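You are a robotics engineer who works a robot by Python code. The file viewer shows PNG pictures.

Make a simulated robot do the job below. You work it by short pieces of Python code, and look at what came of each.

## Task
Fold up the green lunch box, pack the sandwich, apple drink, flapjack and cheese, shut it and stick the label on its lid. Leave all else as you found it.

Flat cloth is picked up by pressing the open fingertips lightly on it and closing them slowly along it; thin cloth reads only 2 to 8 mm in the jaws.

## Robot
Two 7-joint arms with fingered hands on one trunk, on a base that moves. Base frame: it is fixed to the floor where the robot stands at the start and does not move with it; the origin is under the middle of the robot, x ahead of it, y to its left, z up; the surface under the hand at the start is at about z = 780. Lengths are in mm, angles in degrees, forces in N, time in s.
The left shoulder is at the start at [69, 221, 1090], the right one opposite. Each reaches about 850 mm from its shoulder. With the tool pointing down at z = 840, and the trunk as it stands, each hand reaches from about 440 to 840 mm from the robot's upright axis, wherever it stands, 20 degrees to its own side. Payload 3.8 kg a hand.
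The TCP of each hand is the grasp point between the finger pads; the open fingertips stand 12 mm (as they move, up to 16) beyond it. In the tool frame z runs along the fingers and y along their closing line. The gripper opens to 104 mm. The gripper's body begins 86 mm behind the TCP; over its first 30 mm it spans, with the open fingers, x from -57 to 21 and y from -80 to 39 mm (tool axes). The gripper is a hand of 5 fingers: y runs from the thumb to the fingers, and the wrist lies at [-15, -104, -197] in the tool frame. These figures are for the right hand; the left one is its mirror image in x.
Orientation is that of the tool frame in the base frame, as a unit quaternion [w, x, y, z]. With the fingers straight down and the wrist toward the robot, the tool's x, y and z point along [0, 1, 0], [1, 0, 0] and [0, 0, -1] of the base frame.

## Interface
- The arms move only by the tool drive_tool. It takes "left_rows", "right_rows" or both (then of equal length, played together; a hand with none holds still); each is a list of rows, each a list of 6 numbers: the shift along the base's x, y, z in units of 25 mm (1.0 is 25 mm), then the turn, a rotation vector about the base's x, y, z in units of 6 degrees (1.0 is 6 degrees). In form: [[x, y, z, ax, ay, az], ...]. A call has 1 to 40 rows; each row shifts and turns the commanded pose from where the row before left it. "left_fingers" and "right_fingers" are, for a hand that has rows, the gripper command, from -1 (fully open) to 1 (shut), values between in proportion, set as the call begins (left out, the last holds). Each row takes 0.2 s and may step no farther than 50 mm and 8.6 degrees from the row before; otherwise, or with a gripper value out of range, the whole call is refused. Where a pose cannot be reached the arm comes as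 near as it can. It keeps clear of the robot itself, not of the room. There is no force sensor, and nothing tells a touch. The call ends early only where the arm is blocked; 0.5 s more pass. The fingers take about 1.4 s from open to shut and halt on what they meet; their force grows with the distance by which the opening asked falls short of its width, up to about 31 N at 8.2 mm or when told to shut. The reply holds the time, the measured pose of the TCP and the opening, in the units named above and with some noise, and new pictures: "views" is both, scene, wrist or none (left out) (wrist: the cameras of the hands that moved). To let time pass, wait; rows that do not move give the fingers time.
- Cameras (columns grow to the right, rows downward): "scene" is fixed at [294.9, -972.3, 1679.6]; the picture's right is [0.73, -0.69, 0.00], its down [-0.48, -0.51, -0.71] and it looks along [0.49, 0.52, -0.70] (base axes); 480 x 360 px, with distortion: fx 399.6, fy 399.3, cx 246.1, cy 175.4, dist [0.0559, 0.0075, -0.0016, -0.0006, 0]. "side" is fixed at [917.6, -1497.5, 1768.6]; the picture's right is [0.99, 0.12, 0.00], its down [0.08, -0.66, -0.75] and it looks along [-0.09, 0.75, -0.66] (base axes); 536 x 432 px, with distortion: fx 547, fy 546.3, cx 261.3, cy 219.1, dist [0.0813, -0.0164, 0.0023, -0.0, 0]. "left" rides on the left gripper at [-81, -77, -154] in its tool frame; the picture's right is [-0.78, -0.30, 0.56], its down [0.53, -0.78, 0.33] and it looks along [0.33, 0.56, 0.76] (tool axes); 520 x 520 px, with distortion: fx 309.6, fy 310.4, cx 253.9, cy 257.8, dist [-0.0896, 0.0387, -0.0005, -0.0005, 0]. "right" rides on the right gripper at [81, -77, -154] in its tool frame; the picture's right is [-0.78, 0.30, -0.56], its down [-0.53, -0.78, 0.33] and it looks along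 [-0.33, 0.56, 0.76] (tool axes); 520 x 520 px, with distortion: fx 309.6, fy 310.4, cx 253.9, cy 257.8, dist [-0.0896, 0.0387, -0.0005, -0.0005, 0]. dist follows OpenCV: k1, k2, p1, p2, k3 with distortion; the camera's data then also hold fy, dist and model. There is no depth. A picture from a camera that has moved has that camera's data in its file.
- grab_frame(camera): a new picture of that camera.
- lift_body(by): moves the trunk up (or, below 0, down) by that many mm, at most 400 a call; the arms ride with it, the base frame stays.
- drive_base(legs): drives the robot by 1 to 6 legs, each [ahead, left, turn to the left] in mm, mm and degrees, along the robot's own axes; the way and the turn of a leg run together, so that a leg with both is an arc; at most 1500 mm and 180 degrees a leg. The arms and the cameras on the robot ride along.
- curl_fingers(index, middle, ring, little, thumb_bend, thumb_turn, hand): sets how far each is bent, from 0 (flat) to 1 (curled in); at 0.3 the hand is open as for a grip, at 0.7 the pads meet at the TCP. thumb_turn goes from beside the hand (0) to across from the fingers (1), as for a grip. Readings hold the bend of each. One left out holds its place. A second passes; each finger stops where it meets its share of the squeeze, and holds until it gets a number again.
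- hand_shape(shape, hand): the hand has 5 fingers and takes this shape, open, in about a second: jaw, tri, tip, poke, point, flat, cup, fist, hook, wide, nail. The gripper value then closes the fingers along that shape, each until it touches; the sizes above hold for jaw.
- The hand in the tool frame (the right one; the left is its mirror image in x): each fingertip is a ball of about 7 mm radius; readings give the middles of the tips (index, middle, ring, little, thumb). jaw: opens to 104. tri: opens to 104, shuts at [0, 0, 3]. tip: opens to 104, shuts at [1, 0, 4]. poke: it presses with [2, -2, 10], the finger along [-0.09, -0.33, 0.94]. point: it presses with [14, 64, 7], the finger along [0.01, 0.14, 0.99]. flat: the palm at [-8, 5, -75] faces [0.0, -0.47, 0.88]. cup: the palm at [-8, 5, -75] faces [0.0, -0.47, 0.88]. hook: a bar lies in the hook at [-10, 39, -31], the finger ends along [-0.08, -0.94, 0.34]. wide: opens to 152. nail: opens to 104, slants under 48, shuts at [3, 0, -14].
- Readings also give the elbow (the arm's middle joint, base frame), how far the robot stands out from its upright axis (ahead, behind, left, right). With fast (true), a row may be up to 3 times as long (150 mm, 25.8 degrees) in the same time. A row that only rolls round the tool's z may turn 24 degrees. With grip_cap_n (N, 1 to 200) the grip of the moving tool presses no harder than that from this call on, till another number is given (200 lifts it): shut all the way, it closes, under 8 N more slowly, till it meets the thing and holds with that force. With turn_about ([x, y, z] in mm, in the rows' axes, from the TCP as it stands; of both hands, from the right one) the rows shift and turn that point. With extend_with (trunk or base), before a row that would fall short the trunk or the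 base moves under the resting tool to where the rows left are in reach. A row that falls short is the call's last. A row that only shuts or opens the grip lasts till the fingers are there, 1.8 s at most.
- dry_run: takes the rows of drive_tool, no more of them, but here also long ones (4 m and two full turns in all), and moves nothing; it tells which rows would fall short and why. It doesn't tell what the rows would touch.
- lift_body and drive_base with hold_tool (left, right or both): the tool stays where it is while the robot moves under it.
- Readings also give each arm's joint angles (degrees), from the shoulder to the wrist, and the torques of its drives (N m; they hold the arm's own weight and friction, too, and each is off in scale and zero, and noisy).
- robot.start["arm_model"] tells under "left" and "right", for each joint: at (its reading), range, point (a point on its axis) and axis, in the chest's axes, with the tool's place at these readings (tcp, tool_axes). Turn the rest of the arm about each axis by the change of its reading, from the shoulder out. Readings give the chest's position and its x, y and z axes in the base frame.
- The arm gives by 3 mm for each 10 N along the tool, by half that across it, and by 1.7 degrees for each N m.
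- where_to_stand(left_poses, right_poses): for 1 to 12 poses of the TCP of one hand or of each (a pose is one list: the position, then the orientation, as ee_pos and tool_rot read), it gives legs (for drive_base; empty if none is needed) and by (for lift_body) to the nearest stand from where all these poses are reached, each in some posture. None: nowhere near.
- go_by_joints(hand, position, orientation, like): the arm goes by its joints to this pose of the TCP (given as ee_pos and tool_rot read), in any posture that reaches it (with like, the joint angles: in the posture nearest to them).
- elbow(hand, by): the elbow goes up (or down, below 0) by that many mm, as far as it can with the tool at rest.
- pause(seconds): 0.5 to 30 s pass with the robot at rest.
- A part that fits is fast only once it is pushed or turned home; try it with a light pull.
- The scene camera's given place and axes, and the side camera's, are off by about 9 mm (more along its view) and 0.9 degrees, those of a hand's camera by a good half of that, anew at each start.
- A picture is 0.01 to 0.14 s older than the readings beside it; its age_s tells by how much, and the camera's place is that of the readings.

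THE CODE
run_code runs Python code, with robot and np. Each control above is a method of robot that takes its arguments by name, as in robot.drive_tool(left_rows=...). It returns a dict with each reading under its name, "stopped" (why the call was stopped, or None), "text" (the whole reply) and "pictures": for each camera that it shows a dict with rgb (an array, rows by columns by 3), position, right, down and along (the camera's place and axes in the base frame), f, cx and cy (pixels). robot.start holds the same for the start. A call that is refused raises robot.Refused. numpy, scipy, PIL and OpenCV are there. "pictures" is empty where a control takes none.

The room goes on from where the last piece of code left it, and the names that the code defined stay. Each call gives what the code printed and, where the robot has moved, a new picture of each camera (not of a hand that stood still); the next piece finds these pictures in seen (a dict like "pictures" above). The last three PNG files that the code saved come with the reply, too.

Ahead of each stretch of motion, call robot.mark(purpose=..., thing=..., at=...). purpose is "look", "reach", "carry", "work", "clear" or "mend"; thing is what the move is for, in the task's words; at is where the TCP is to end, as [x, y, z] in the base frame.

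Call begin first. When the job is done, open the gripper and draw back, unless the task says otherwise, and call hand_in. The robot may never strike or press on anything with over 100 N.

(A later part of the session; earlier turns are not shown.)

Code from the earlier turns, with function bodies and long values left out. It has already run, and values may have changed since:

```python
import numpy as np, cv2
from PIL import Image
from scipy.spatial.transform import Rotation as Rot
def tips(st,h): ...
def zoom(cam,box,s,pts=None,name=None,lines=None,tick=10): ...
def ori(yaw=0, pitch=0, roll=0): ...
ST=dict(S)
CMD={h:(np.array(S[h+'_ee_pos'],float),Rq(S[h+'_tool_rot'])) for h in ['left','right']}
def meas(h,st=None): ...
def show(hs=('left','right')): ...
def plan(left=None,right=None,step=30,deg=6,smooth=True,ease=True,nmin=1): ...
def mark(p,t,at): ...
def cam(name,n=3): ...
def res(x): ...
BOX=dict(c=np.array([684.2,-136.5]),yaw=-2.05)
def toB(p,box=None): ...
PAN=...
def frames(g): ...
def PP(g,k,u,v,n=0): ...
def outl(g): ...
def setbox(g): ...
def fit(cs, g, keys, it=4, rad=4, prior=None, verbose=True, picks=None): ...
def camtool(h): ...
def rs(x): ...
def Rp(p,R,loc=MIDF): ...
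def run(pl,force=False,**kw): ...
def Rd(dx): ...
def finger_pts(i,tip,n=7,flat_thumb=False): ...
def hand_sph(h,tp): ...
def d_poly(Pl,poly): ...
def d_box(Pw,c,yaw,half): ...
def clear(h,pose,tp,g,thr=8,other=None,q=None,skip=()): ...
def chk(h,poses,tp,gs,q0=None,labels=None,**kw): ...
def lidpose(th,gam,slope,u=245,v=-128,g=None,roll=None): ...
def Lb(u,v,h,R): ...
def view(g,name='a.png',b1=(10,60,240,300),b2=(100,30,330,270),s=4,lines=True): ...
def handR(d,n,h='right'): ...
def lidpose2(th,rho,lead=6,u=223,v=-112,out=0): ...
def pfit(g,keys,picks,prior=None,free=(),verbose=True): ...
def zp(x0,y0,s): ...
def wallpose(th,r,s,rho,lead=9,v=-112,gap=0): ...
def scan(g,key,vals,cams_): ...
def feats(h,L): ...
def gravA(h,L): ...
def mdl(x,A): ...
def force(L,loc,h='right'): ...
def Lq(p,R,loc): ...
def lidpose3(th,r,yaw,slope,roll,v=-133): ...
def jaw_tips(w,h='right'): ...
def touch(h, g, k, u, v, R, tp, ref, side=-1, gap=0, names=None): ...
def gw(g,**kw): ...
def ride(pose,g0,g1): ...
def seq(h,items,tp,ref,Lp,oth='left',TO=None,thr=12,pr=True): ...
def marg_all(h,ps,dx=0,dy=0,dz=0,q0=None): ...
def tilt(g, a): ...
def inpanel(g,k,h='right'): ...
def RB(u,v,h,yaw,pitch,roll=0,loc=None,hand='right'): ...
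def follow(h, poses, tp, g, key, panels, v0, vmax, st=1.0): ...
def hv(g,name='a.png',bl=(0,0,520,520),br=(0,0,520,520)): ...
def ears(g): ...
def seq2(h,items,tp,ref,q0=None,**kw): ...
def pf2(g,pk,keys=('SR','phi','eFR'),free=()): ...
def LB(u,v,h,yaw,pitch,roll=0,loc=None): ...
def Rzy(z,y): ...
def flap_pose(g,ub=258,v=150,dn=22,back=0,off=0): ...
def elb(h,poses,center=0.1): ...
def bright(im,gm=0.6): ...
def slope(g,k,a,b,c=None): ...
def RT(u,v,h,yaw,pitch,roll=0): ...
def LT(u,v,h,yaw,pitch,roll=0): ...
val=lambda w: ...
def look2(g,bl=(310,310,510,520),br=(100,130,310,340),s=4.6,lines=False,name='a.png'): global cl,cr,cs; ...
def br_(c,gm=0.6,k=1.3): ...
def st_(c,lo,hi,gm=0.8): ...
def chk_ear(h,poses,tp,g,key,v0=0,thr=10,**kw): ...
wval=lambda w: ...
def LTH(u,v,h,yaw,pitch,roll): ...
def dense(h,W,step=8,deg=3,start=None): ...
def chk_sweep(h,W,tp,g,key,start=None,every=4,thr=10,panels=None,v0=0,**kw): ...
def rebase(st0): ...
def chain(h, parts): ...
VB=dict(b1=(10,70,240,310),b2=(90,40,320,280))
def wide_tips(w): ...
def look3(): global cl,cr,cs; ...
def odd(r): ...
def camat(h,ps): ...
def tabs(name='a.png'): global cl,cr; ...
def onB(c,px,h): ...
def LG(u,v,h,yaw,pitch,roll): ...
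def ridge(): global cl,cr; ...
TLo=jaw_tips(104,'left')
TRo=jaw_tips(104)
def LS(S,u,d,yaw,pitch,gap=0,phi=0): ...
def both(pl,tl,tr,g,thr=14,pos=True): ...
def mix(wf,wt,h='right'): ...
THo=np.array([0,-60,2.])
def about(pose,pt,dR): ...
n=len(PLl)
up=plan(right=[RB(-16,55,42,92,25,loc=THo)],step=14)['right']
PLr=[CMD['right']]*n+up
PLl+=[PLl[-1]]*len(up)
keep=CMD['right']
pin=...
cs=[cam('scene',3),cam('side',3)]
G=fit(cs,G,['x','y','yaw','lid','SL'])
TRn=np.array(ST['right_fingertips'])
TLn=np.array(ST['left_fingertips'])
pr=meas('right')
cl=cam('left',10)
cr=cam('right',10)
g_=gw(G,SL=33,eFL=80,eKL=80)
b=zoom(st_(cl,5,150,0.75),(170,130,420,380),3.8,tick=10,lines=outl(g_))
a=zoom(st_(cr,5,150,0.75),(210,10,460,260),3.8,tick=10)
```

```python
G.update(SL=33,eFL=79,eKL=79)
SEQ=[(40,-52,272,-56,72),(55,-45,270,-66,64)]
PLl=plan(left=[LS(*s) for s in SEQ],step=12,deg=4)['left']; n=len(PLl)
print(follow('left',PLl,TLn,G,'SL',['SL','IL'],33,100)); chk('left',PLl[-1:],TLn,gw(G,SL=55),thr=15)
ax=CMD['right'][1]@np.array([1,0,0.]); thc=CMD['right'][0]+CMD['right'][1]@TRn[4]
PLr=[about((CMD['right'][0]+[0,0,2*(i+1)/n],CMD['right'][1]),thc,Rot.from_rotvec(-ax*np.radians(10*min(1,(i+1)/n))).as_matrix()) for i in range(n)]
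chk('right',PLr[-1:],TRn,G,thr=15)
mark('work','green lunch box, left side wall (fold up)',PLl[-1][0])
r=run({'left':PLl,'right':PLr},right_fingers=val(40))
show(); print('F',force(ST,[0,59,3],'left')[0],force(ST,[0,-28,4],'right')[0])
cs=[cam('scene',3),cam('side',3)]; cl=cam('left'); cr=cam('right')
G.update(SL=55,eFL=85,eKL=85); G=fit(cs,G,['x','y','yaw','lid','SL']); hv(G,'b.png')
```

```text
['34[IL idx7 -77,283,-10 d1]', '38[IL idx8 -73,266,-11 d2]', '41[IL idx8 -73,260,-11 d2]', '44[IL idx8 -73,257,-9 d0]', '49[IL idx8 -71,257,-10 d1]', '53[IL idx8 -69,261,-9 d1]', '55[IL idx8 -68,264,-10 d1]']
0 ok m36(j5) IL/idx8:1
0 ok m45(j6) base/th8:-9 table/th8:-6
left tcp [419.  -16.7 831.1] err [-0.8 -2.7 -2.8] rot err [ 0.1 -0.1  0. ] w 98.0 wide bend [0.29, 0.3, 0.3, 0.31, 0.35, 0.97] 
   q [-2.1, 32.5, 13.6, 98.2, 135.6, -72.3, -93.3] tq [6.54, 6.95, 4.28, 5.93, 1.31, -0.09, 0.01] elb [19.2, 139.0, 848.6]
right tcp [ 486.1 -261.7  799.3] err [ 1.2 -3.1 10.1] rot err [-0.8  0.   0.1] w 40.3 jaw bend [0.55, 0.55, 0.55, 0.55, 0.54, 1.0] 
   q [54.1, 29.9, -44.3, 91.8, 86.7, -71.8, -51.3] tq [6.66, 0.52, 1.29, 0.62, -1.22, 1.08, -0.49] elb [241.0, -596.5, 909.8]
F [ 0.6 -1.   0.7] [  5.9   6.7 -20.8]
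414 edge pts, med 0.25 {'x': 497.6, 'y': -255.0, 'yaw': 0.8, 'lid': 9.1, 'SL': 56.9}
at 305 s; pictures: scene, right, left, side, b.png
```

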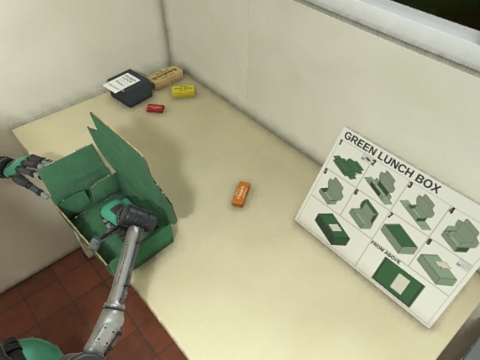

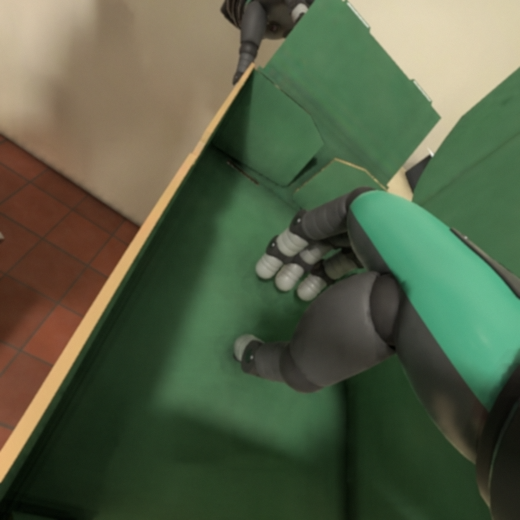

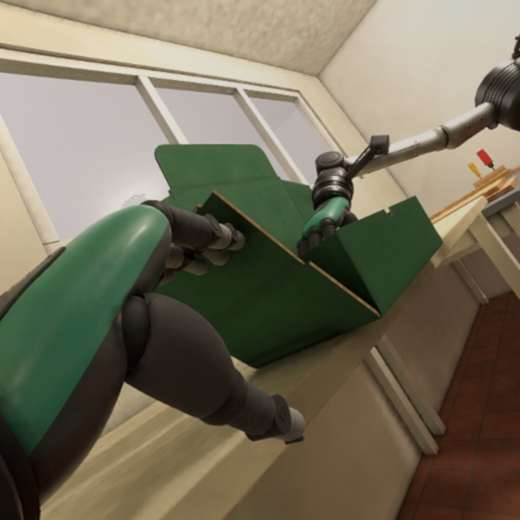

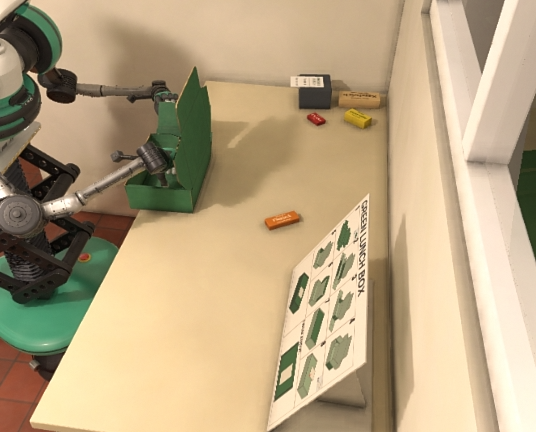

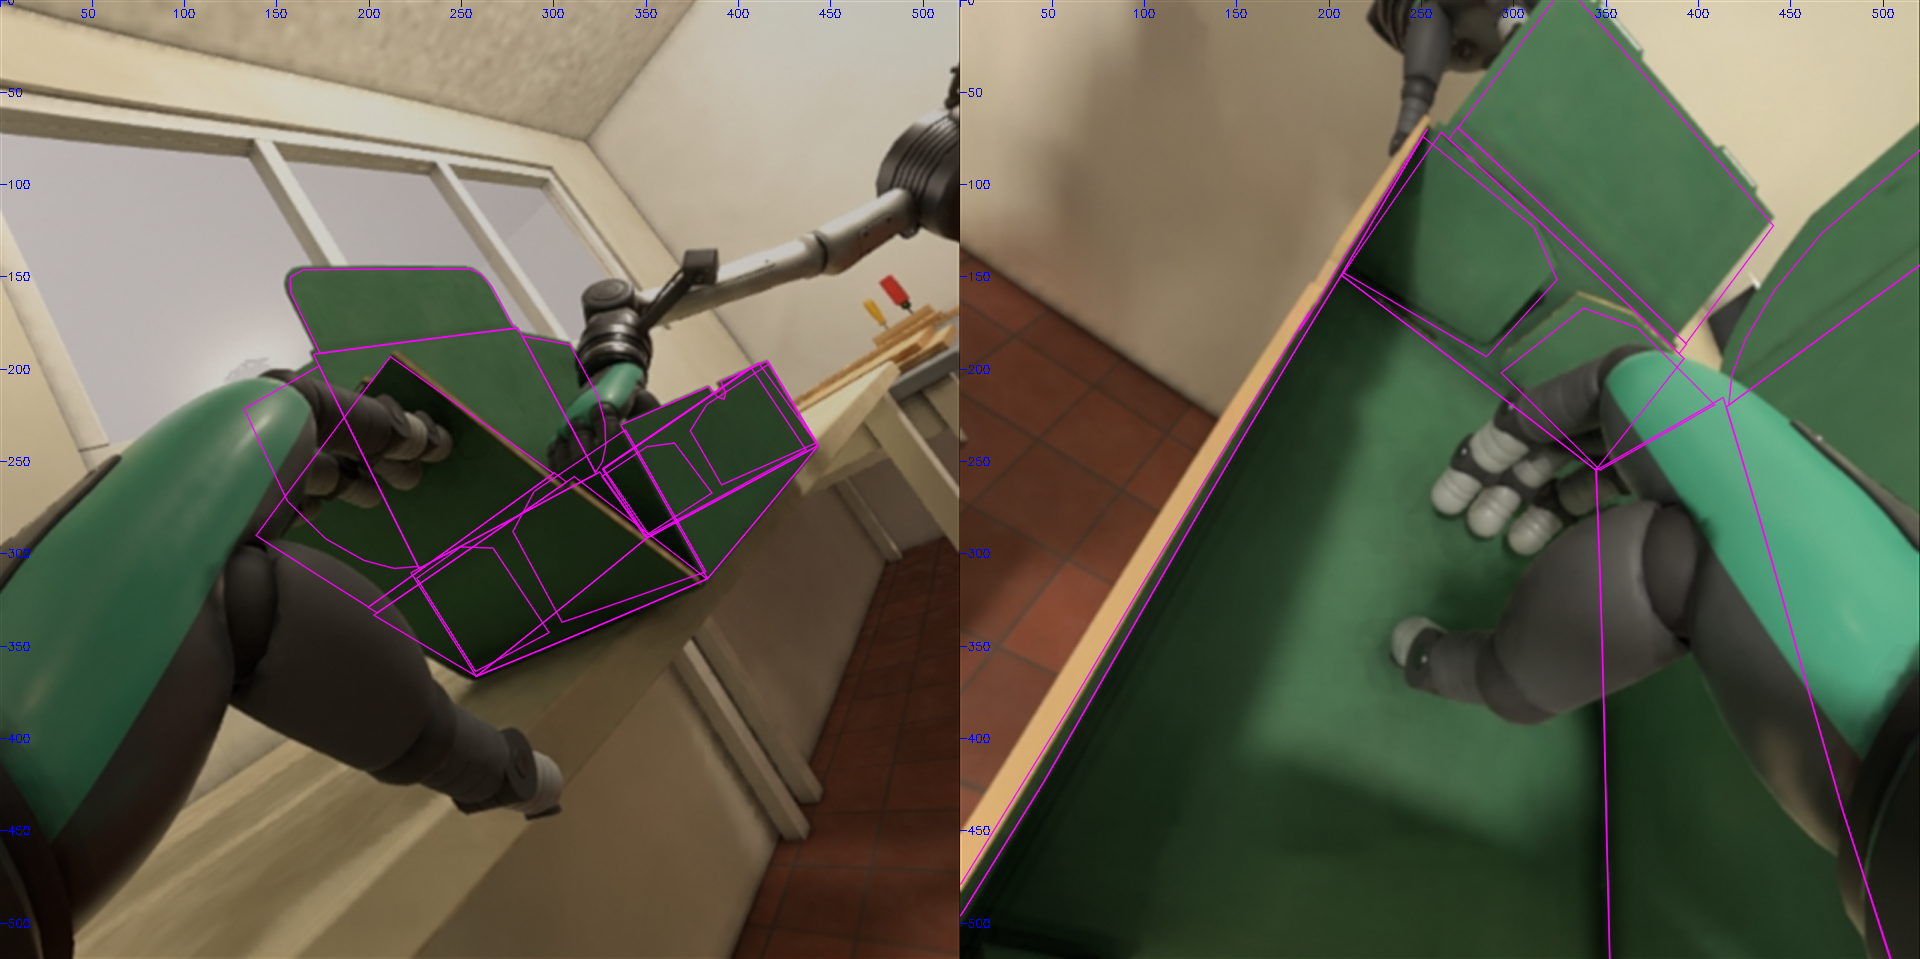

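```python
setbox(G); by=BOX['yaw']; TRn=np.array(ST['right_fingertips']); pr=meas('right')
print(PAN['IL'][3],PAN['SL'][3],PAN['dL'][3])
def pgap(g,k1,ks):
    Fm=frames(g); Q=np.array([[u,v,0] for u,v in PAN[k1][3]+PAN[k1][3][:1]],float); Q=np.concatenate([np.linspace(Q[i],Q[i+1],30) for i in range(len(Q)-1)])
    W=Q@Fm[k1][0].T+Fm[k1][1]; return {k:round(float(d_poly((W-Fm[k][1])@Fm[k][0],PAN[k][3]).min()-2.4),1) for k in ks}
for S_,ph in ((60,0),(70,0),(80,0),(90,0),(95,0),(95,30),(95,58),(90,80),(86,94)):
    print(S_,ph,pgap(gw(G,SL=S_,tL=ph/2,IL=ph/2),'IL',['dL','lid','K','F']))
SEQ=[(70,-36,272,-78,55,0,0),(90,-22,275,-88,48,0,0),(95,-17,276,-90,45,0,5),(95,-14,277,-90,41,0,30),(95,-12,277,-90,35,0,58)]
WLs=[LS(*s) for s in SEQ]
chk('left',WLs,TLo,[gw(G,SL=s[0],tL=s[6]/2,IL=s[6]/2,eFL=91,eKL=91) for s in SEQ],thr=25,other=('right',pr,TRn))
for w_ in WLs: print(np.round(toB(w_[0])),np.round([toB(w_[0]+w_[1]@t) for t in TLo]).tolist())
```

```text
[(-82.5, 216.0), (-80.2, 293), (80.2, 293), (82.5, 216.0)] [(-87.5, 130.6), (-87.5, 209.5), (87.5, 209.5), (87.5, 130.6)] [(168, 123.0), (174, 141), (187, 159), (209, 177), (239, 189.5), (302.3, 189.5), (323, 123.0)]
60 0 {'dL': 18.8, 'lid': 49.0, 'K': 41.3, 'F': 41.7}
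70 0 {'dL': 1.4, 'lid': 35.5, 'K': 28.3, 'F': 29.2}
80 0 {'dL': 0.6, 'lid': 21.7, 'K': 16.0, 'F': 17.8}
90 0 {'dL': 0.3, 'lid': 5.7, 'K': 9.2, 'F': 12.1}
95 0 {'dL': 4.0, 'lid': 0.4, 'K': 9.0, 'F': 11.9}
95 30 {'dL': 6.4, 'lid': 1.9, 'K': 8.8, 'F': 11.7}
95 58 {'dL': 6.9, 'lid': 4.9, 'K': 8.5, 'F': 11.3}
90 80 {'dL': 6.4, 'lid': 6.5, 'K': 8.4, 'F': 11.2}
86 94 {'dL': 6.4, 'lid': 6.7, 'K': 8.3, 'F': 11.0}
0 ok m34(j6) IL/idx8:0
1 ok m30(j6) IL/mid8:0
2 ok m29(j6) IL/mid8:0
3 ok m32(j6) IL/mid8:0
4 ok m35(j6) IL/mid8:0
[-62. 223.  83.] [[-60.0, 186.0, 129.0], [-44.0, 189.0, 129.0], [-28.0, 194.0, 131.0], [-16.0, 215.0, 141.0], [-69.0, 254.0, 34.0]]
[-42. 181. 104.] [[-47.0, 140.0, 145.0], [-30.0, 139.0, 145.0], [-14.0, 142.0, 147.0], [1.0, 159.0, 159.0], [-44.0, 220.0, 59.0]]
[-36. 166. 108.] [[-42.0, 123.0, 147.0], [-25.0, 121.0, 146.0], [-9.0, 123.0, 149.0], [7.0, 139.0, 161.0], [-36.0, 206.0, 65.0]]
[-33. 141. 105.] [[-39.0, 95.0, 141.0], [-22.0, 94.0, 141.0], [-6.0, 96.0, 143.0], [10.0, 110.0, 157.0], [-33.0, 185.0, 65.0]]
[-31. 120.  91.] [[-37.0, 71.0, 121.0], [-21.0, 70.0, 121.0], [-4.0, 71.0, 124.0], [12.0, 84.0, 139.0], [-31.0, 168.0, 55.0]]
at 305 s; pictures: none, as the robot has not moved
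```

```python
pl=plan(left=WLs[:2],step=14,deg=4)
mark('work','green lunch box, left side wall (fold up)',pl['left'][-1][0])
r=run(pl)
show(['left']); print('F',force(ST,[0,59,3],'left')[0],force(ST,[0,-28,4],'right')[0])
cs=[cam('scene',3),cam('side',3)]; cl=cam('left'); cr=cam('right')
G.update(SL=90,eFL=91,eKL=91); G=fit(cs,G,['x','y','yaw','lid','SL']); hv(G,'b.png'); view(G,'a.png',**VB)
```

```text
left tcp [452.1 -75.7 881.4] err [-0.7 -1.6 -2. ] rot err [ 0.2 -0.5 -0.2] w 98.1 wide bend [0.29, 0.3, 0.3, 0.31, 0.35, 0.97] 
   q [27.3, 42.6, -8.3, 93.2, 126.8, -80.3, -77.3] tq [10.58, 6.97, 5.71, 4.78, 1.19, 0.37, -0.06] elb [133.1, 171.7, 888.0]
F [ 0.4  0.3 -0.3] [  2.3   3.  -19.7]
391 edge pts, med 0.26 {'x': 500.3, 'y': -253.9, 'yaw': 0.4, 'lid': 9.0, 'SL': 93.5}
at 308 s; pictures: scene, left, side, b.png, a.png
```

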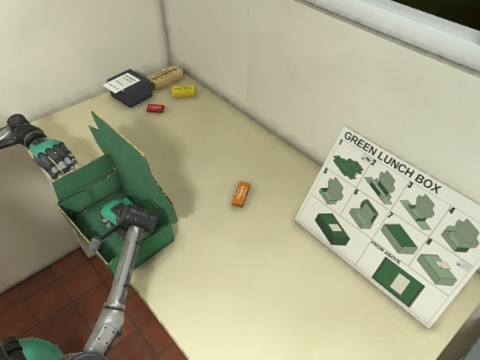

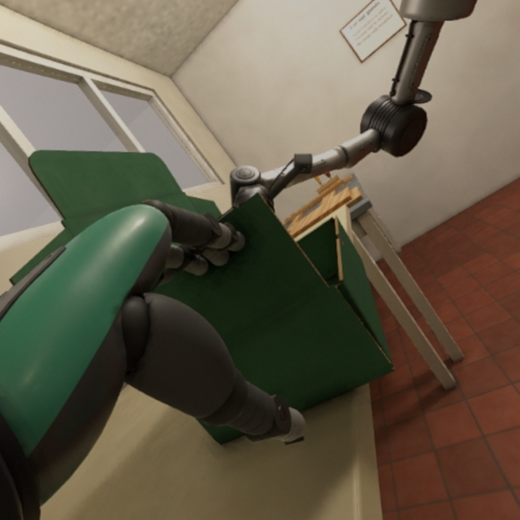

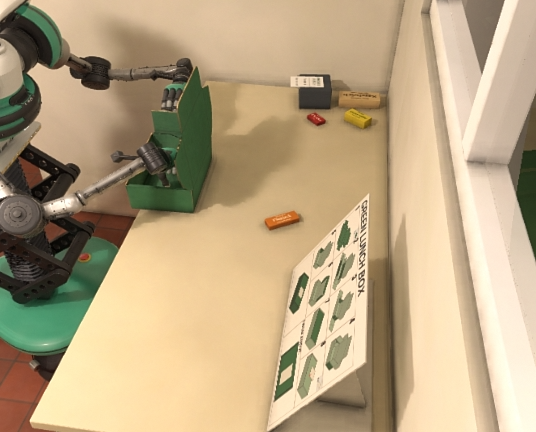

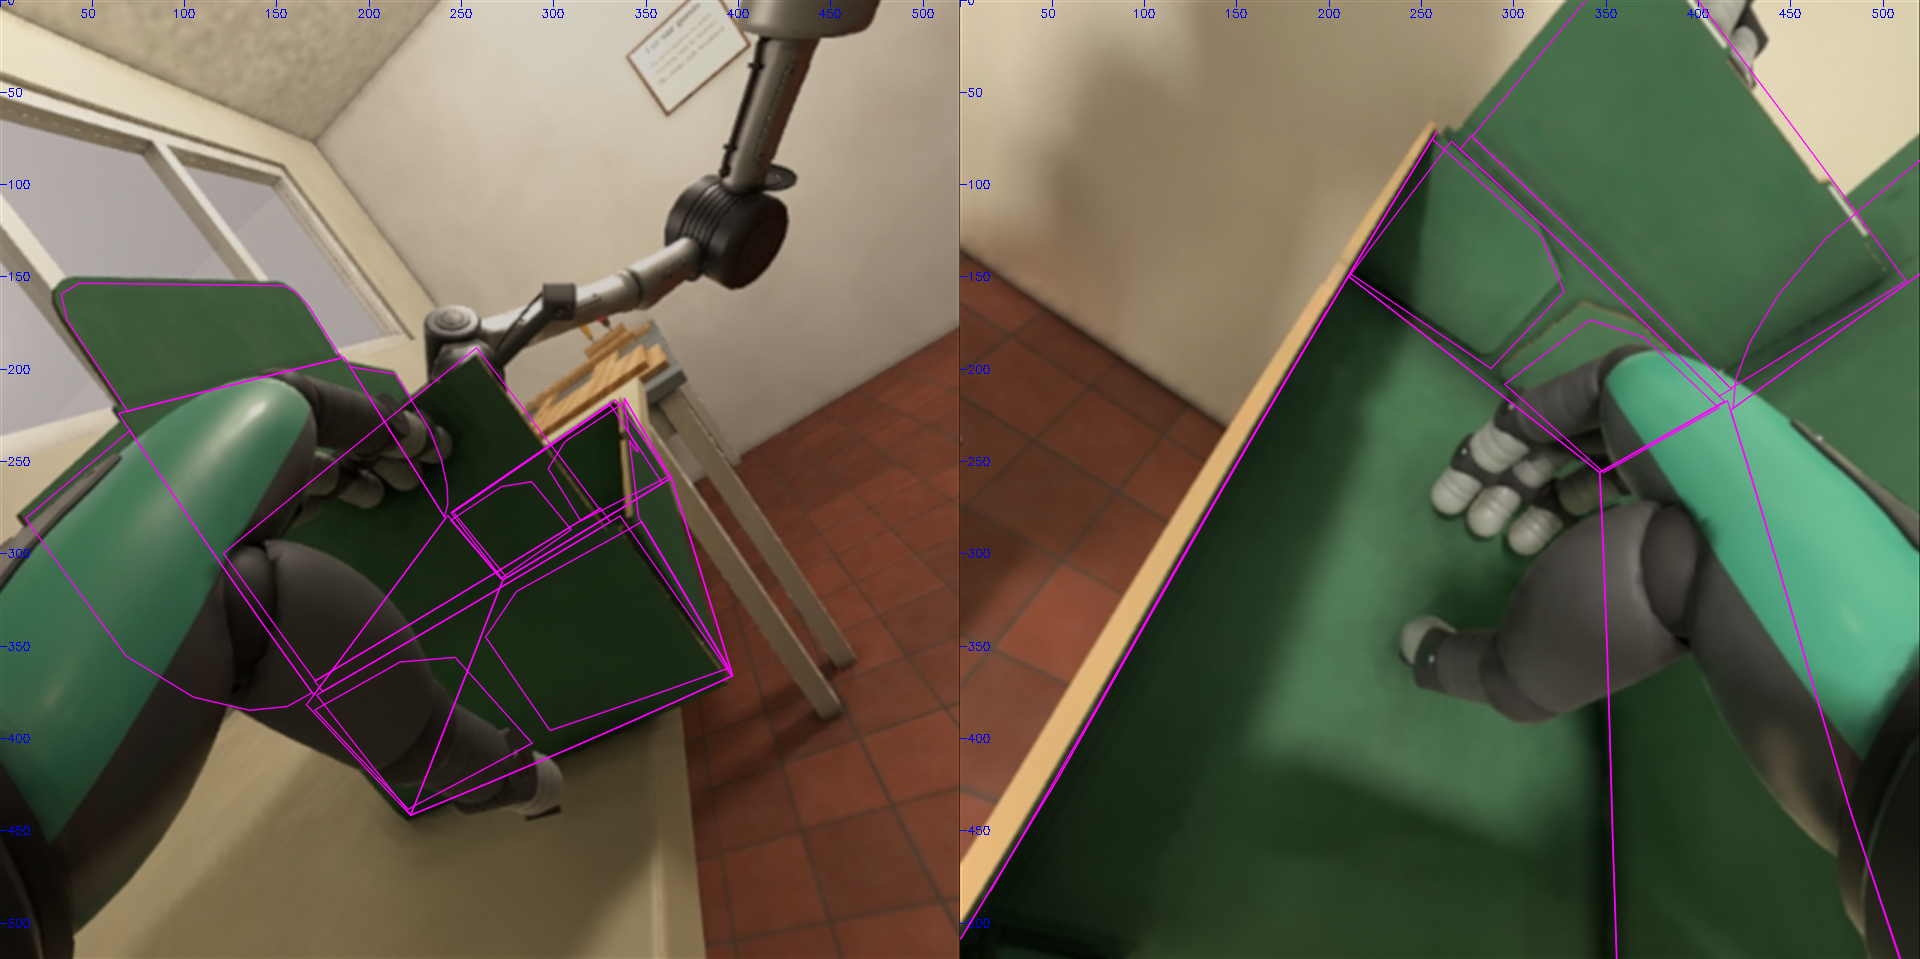

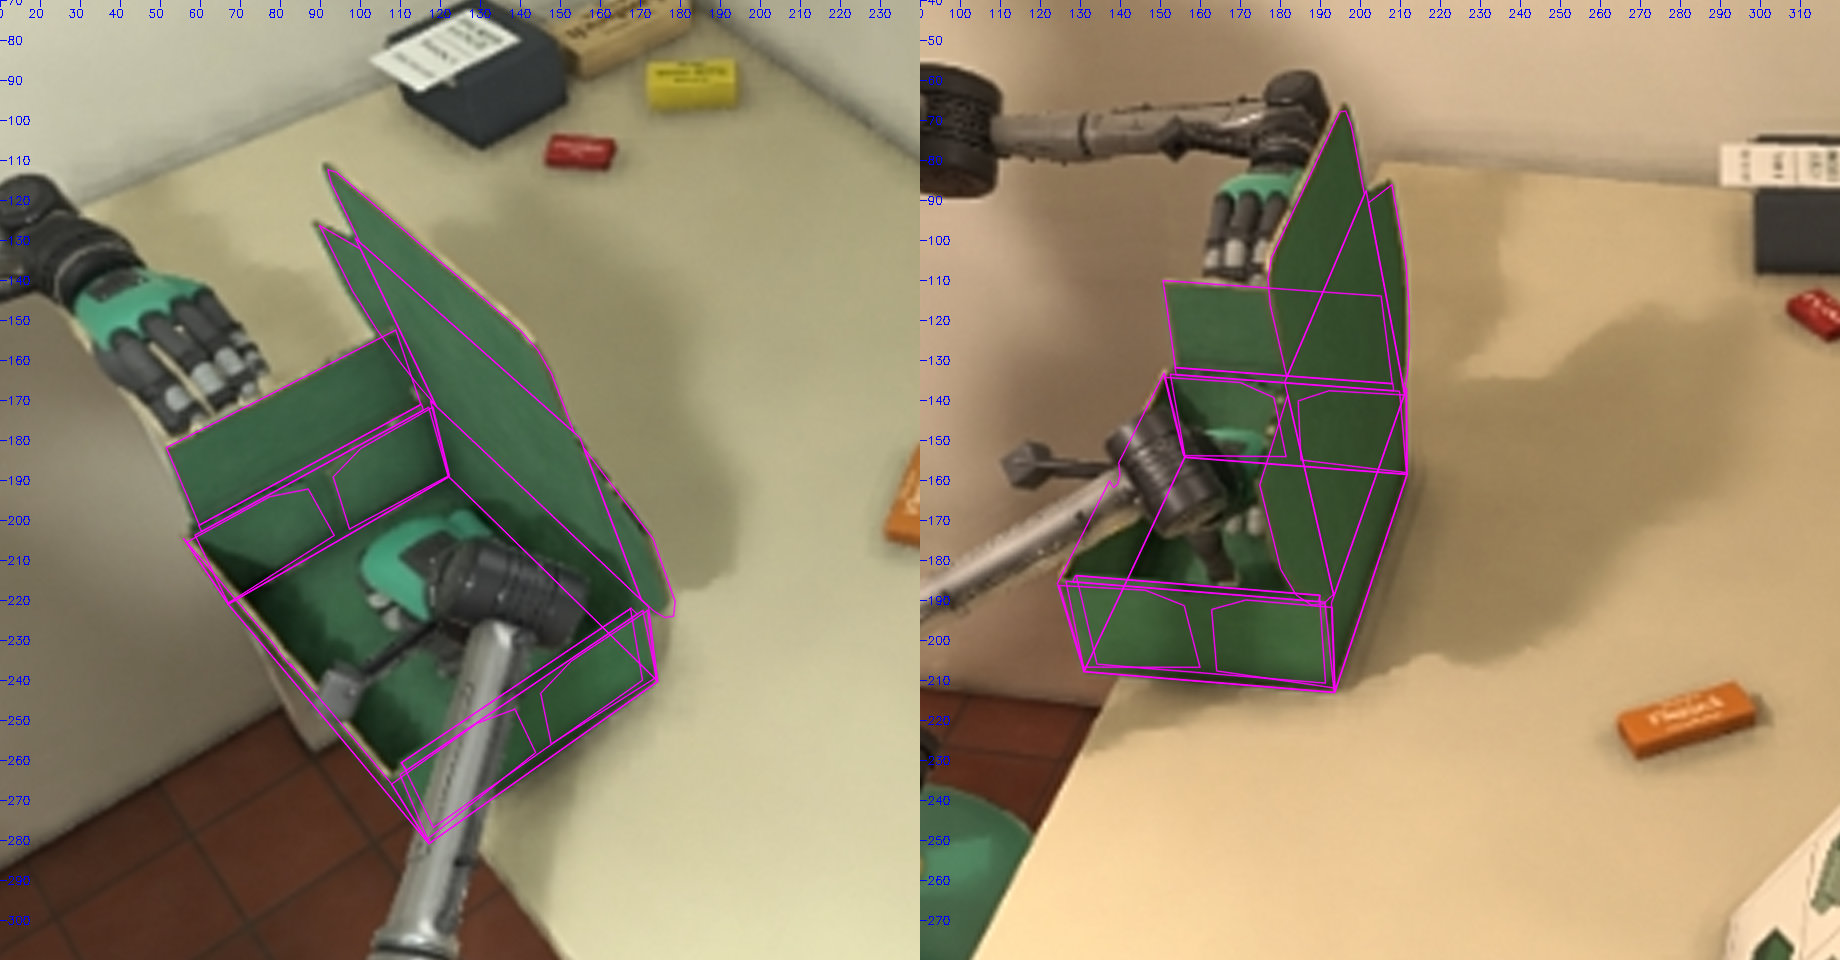

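```python
G['SL']=92; setbox(G); by=BOX['yaw']
SEQ=[(95,-17,276,-90,45,0,5),(95,-14,277,-90,41,0,30),(95,-12,277,-90,35,0,58)]
WLs=[LS(*s) for s in SEQ]
pl=plan(left=WLs,step=11,deg=3)
mark('work','green lunch box, left inner wall (fold over)',pl['left'][-1][0])
r=run(pl)
show(['left']); print('F',force(ST,[0,59,3],'left')[0],force(ST,[0,-28,4],'right')[0])
cs=[cam('scene',3),cam('side',3)]; cl=cam('left'); cr=cam('right')
G.update(SL=95,tL=29,IL=29,eFL=94,eKL=94); G=fit(cs,G,['x','y','yaw','lid']); hv(G,'b.png'); view(G,'a.png',**VB)
```

```text
left tcp [ 468.1 -133.7  868.4] err [-0.3  0.2 -1.5] rot err [-0.  -0.3 -0.3] w 98.1 wide bend [0.3, 0.29, 0.3, 0.31, 0.35, 0.97] 
   q [38.7, 40.9, -21.4, 95.6, 113.8, -75.9, -68.2] tq [11.67, 4.91, 5.18, 4.41, 0.77, 0.44, 0.03] elb [174.6, 157.5, 899.4]
F [ 0.6 -0.9 -1.5] [ -1.7  -1.1 -19.8]
418 edge pts, med 0.5 {'x': 500.2, 'y': -253.5, 'yaw': 0.5, 'lid': 9.0}
at 310 s; pictures: scene, left, side, b.png, a.png
```

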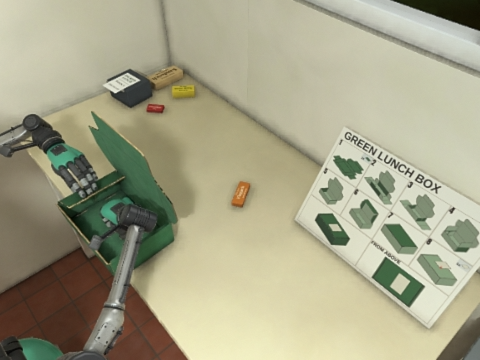

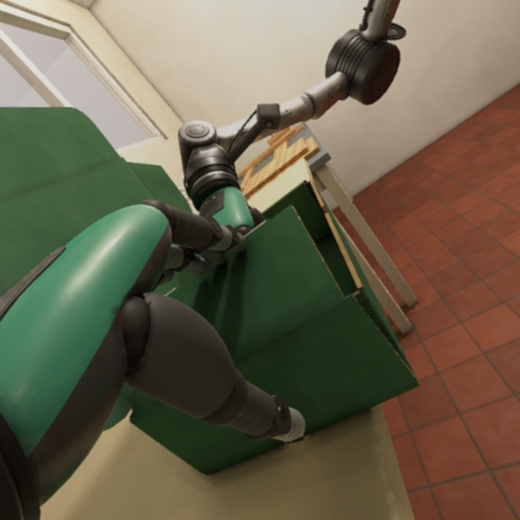

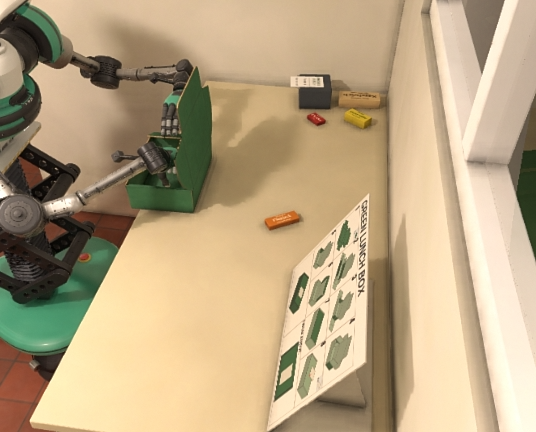

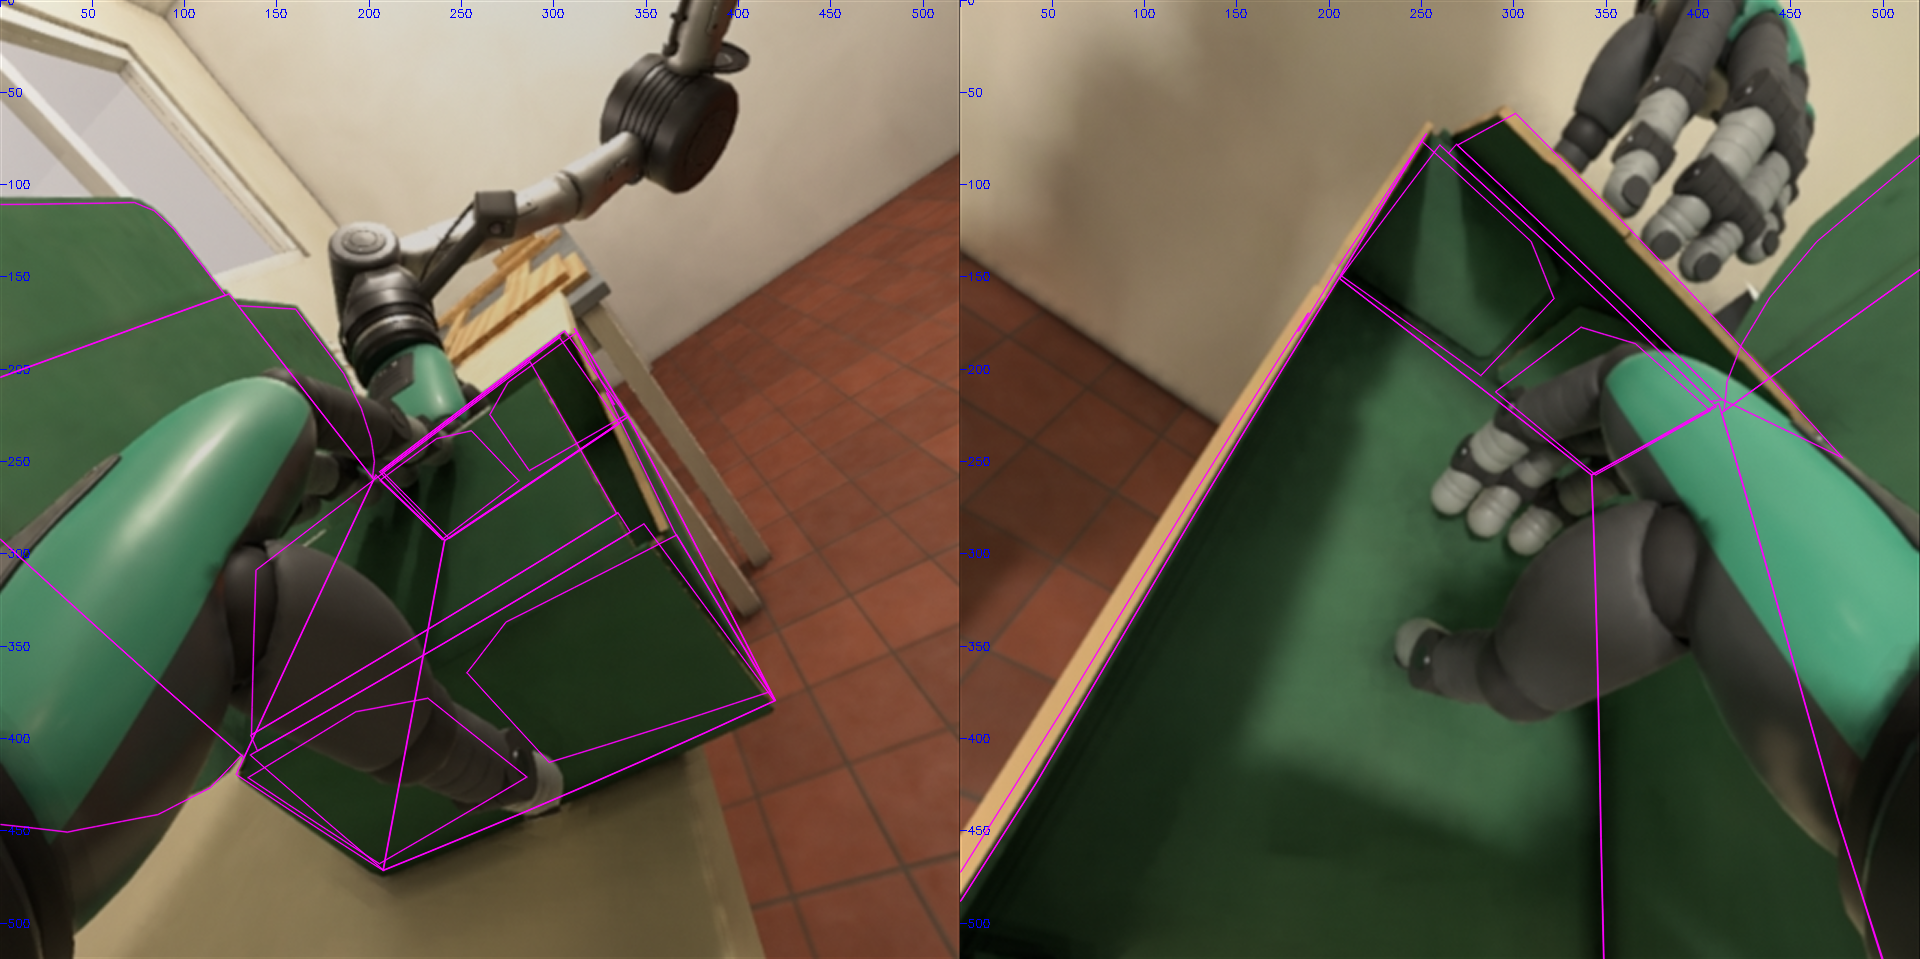

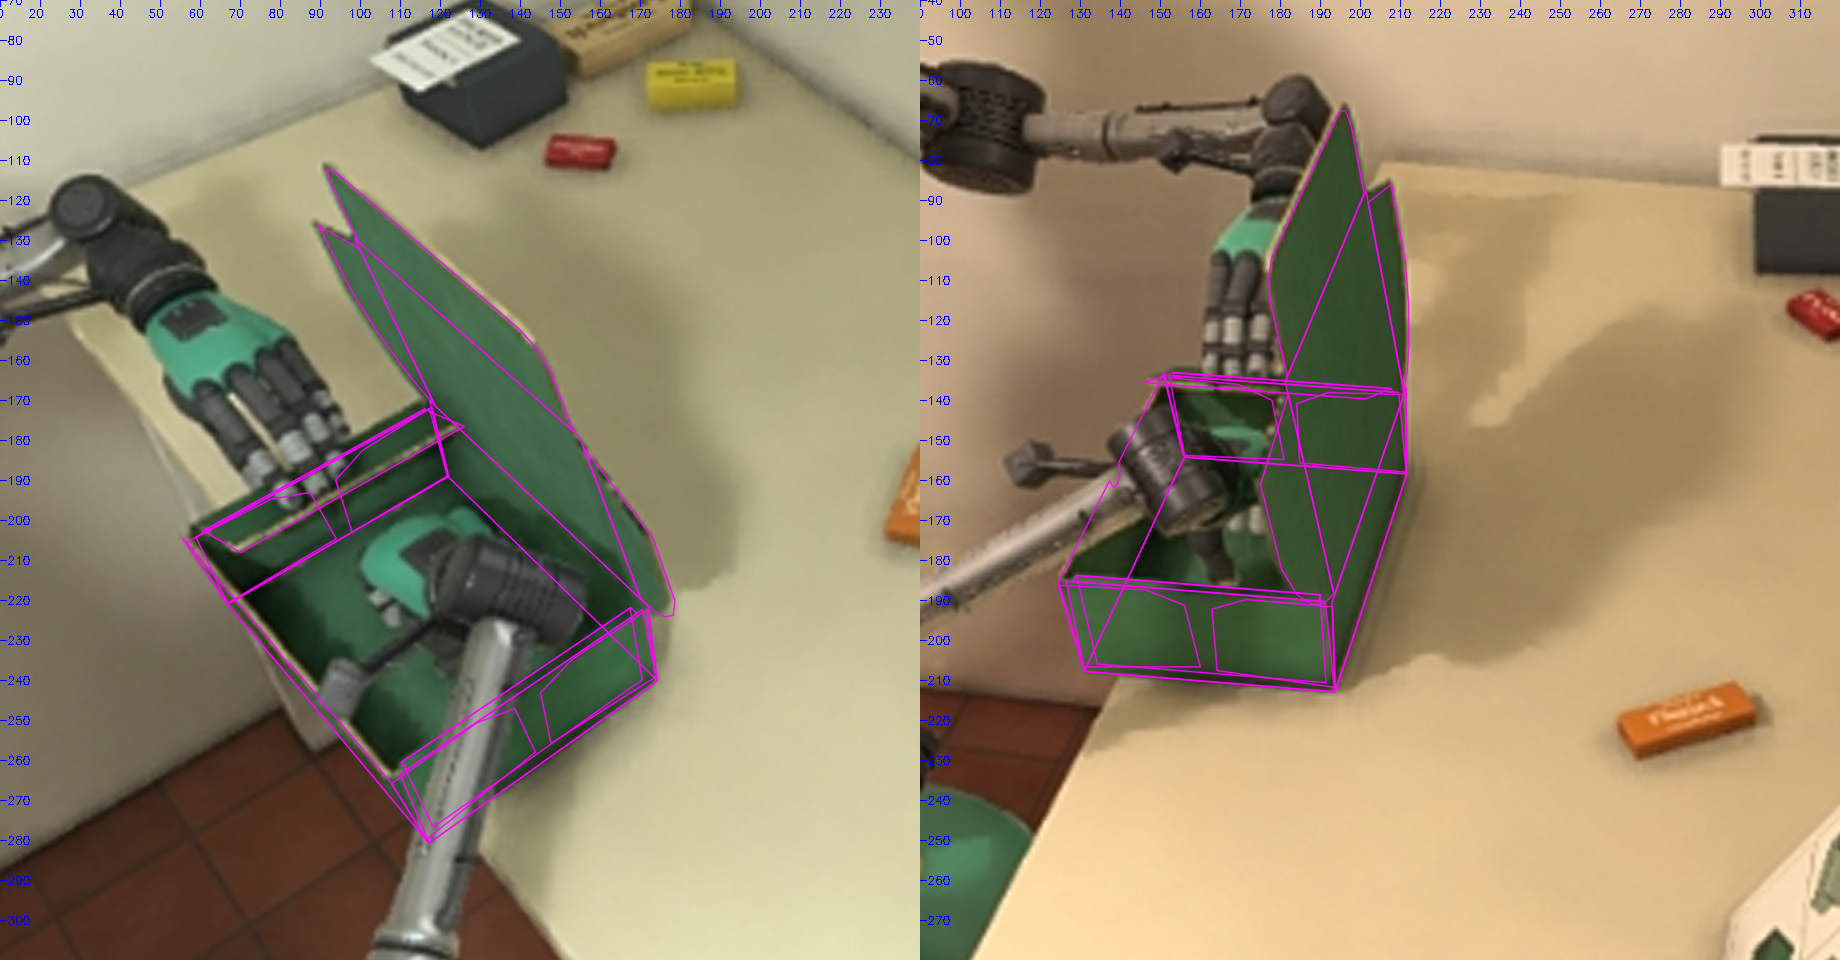

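```python
setbox(G); by=BOX['yaw']; TRn=np.array(ST['right_fingertips']); pr=meas('right')
def GS(S_,ph): return gw(G,SL=S_,tL=ph/2,IL=ph/2,eFL=min(S_,91),eKL=min(S_,91))
def LW(S_,ph,r,w,pitch,u=-6):
    tp=wide_tips(w); g=GS(S_,ph); Rk,tk=frames(g)['IL']; R=ori(-90+by,pitch,0); c=PP(g,'IL',u,216+r,0)-Rk[:,2]*8.6
    return (c-R@tp[1],R),tp,g
print(np.round(wide_tips(104),1).tolist(),np.round(wide_tips(54),1).tolist())
ST_=[(92,80,60,104,23),(88,100,59,104,10),(87,120,58,76,5),(86,142,57,52,1),(87,163,56,28,0),(90,180,54,9,0)]
for s in ST_:
    ps,tp,g=LW(*s,u=-2)
    print(s,'tcp',np.round(toB(ps[0])),'mid',np.round(toB(ps[0]+ps[1]@tp[1])),'th',np.round(toB(ps[0]+ps[1]@tp[4])),end=' ')
    chk('left',[ps],tp,g,thr=14,other=('right',pr,TRn))
    print('      right:',clear('right',pr,TRn,g,thr=20,skip=('base','table')))
print(np.round([toB(t) for t in tips(ST,'left')]).tolist())
```

```text
[[-5.7, 58.1, 3.1], [10.5, 58.9, 4.1], [27.3, 59.3, 1.1], [43.0, 57.0, -18.9], [-0.4, -59.0, 1.6]] [[-5.8, 33.5, 7.5], [10.7, 33.9, 8.0], [27.2, 34.6, 4.6], [42.5, 34.4, -11.6], [-0.2, -34.5, 6.3]]
(92, 80, 60, 104, 23) tcp [-13. 121.  83.] mid [ -2.  65. 102.] th [-13. 175.  58.] 0 ok m37(j6) IL/mid8:0
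      right: IL/mid3:14
(88, 100, 59, 104, 10) tcp [-13. 128.  79.] mid [-2. 69. 85.] th [-13. 185.  67.] 0 ok m35(j6) IL/mid8:0
      right: IL/mid4:7
(87, 120, 58, 76, 5) tcp [-13. 119.  68.] mid [-2. 74. 65.] th [-13. 164.  59.] 0 ok m34(j6) IL/mid8:-0
      right: IL/mid5:14
(86, 142, 57, 52, 1) tcp [-13. 119.  54.] mid [-2. 86. 46.] th [-13. 152.  47.] 0 ok m34(j6) eFL/th8:8 SL/th8:9 IL/mid8:-0
      right: 
(87, 163, 56, 28, 0) tcp [-13. 122.  39.] mid [ -2. 101.  32.] th [-13. 144.  33.] 0 ok m34(j6) eFL/th8:2 eKL/th8:13 SL/th8:2 IL/idx8:-0
      right: 
(90, 180, 54, 9, 0) tcp [-13. 127.  32.] mid [ -2. 115.  26.] th [-13. 139.  28.] 0 ok m35(j6) eFL/th8:1 eKL/ring8:6 SL/th8:-0 tL/lit1:13 IL/idx8:-0
      right: 
[[-38.0, 70.0, 121.0], [-20.0, 67.0, 121.0], [-4.0, 70.0, 123.0], [12.0, 84.0, 137.0], [-30.0, 168.0, 53.0]]
at 310 s; pictures: none, as the robot has not moved
```

```python
PS=[LW(*s,u=-2)[0] for s in ST_]
mark('work','green lunch box, left inner wall (fold down)',PS[3][0])
r=run(plan(left=PS[:2],step=10,deg=4))
cr=cam('right',2); a=zoom(st_(cr,5,150,0.75),(180,40,480,340),3.1,tick=10,lines=outl(GS(88,100)))
print('F',force(ST,[0,59,3],'left')[0])
r=run(plan(left=PS[2:3],step=8,deg=3,ease=False),left_fingers=wval(76))
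print('F',force(ST,[0,45,3],'left')[0],ST['left_width'])
r=run(plan(left=PS[3:4],step=8,deg=3,ease=False),left_fingers=wval(52))
show(['left']); print('F',force(ST,[0,33,3],'left')[0],force(ST,[0,-28,4],'right')[0]); print(np.round([toB(t) for t in tips(ST,'left')]).tolist())
cs=[cam('scene',3),cam('side',3)]; cl=cam('left'); cr=cam('right',6)
b=zoom(st_(cr,5,150,0.75),(180,40,480,340),3.1,tick=10,lines=outl(GS(86,142))); Image.fromarray(np.hstack([a,b])).save('c.png')
G=GS(86,142); G=fit(cs,G,['x','y','yaw','lid']); hv(G,'b.png'); view(G,'a.png',**VB)
```

```text
F [ 0.6  0.3 -1.5]
F [ 0.6  2.6 -2.3] 77.3
left tcp [ 486.3 -135.6  833.2] err [-0.  -0.6  0.3] rot err [-0.1 -0.5 -0.2] w 62.4 wide bend [0.46, 0.44, 0.49, 0.5, 0.47, 1.0] 
   q [58.2, 39.7, -41.6, 96.4, 87.5, -82.9, -49.5] tq [14.14, 2.03, 5.71, 2.36, 0.15, 0.02, -0.06] elb [232.5, 147.4, 942.2]
F [-0.1  1.4 -2.6] [ -3.2  -2.8 -19.7]
[[-19.0, 79.0, 51.0], [-2.0, 77.0, 51.0], [15.0, 83.0, 55.0], [30.0, 84.0, 67.0], [-13.0, 154.0, 50.0]]
399 edge pts, med 0.46 {'x': 500.1, 'y': -253.0, 'yaw': 0.5, 'lid': 9.0}
at 314 s; pictures: scene, left, side, c.png, b.png, a.png
```

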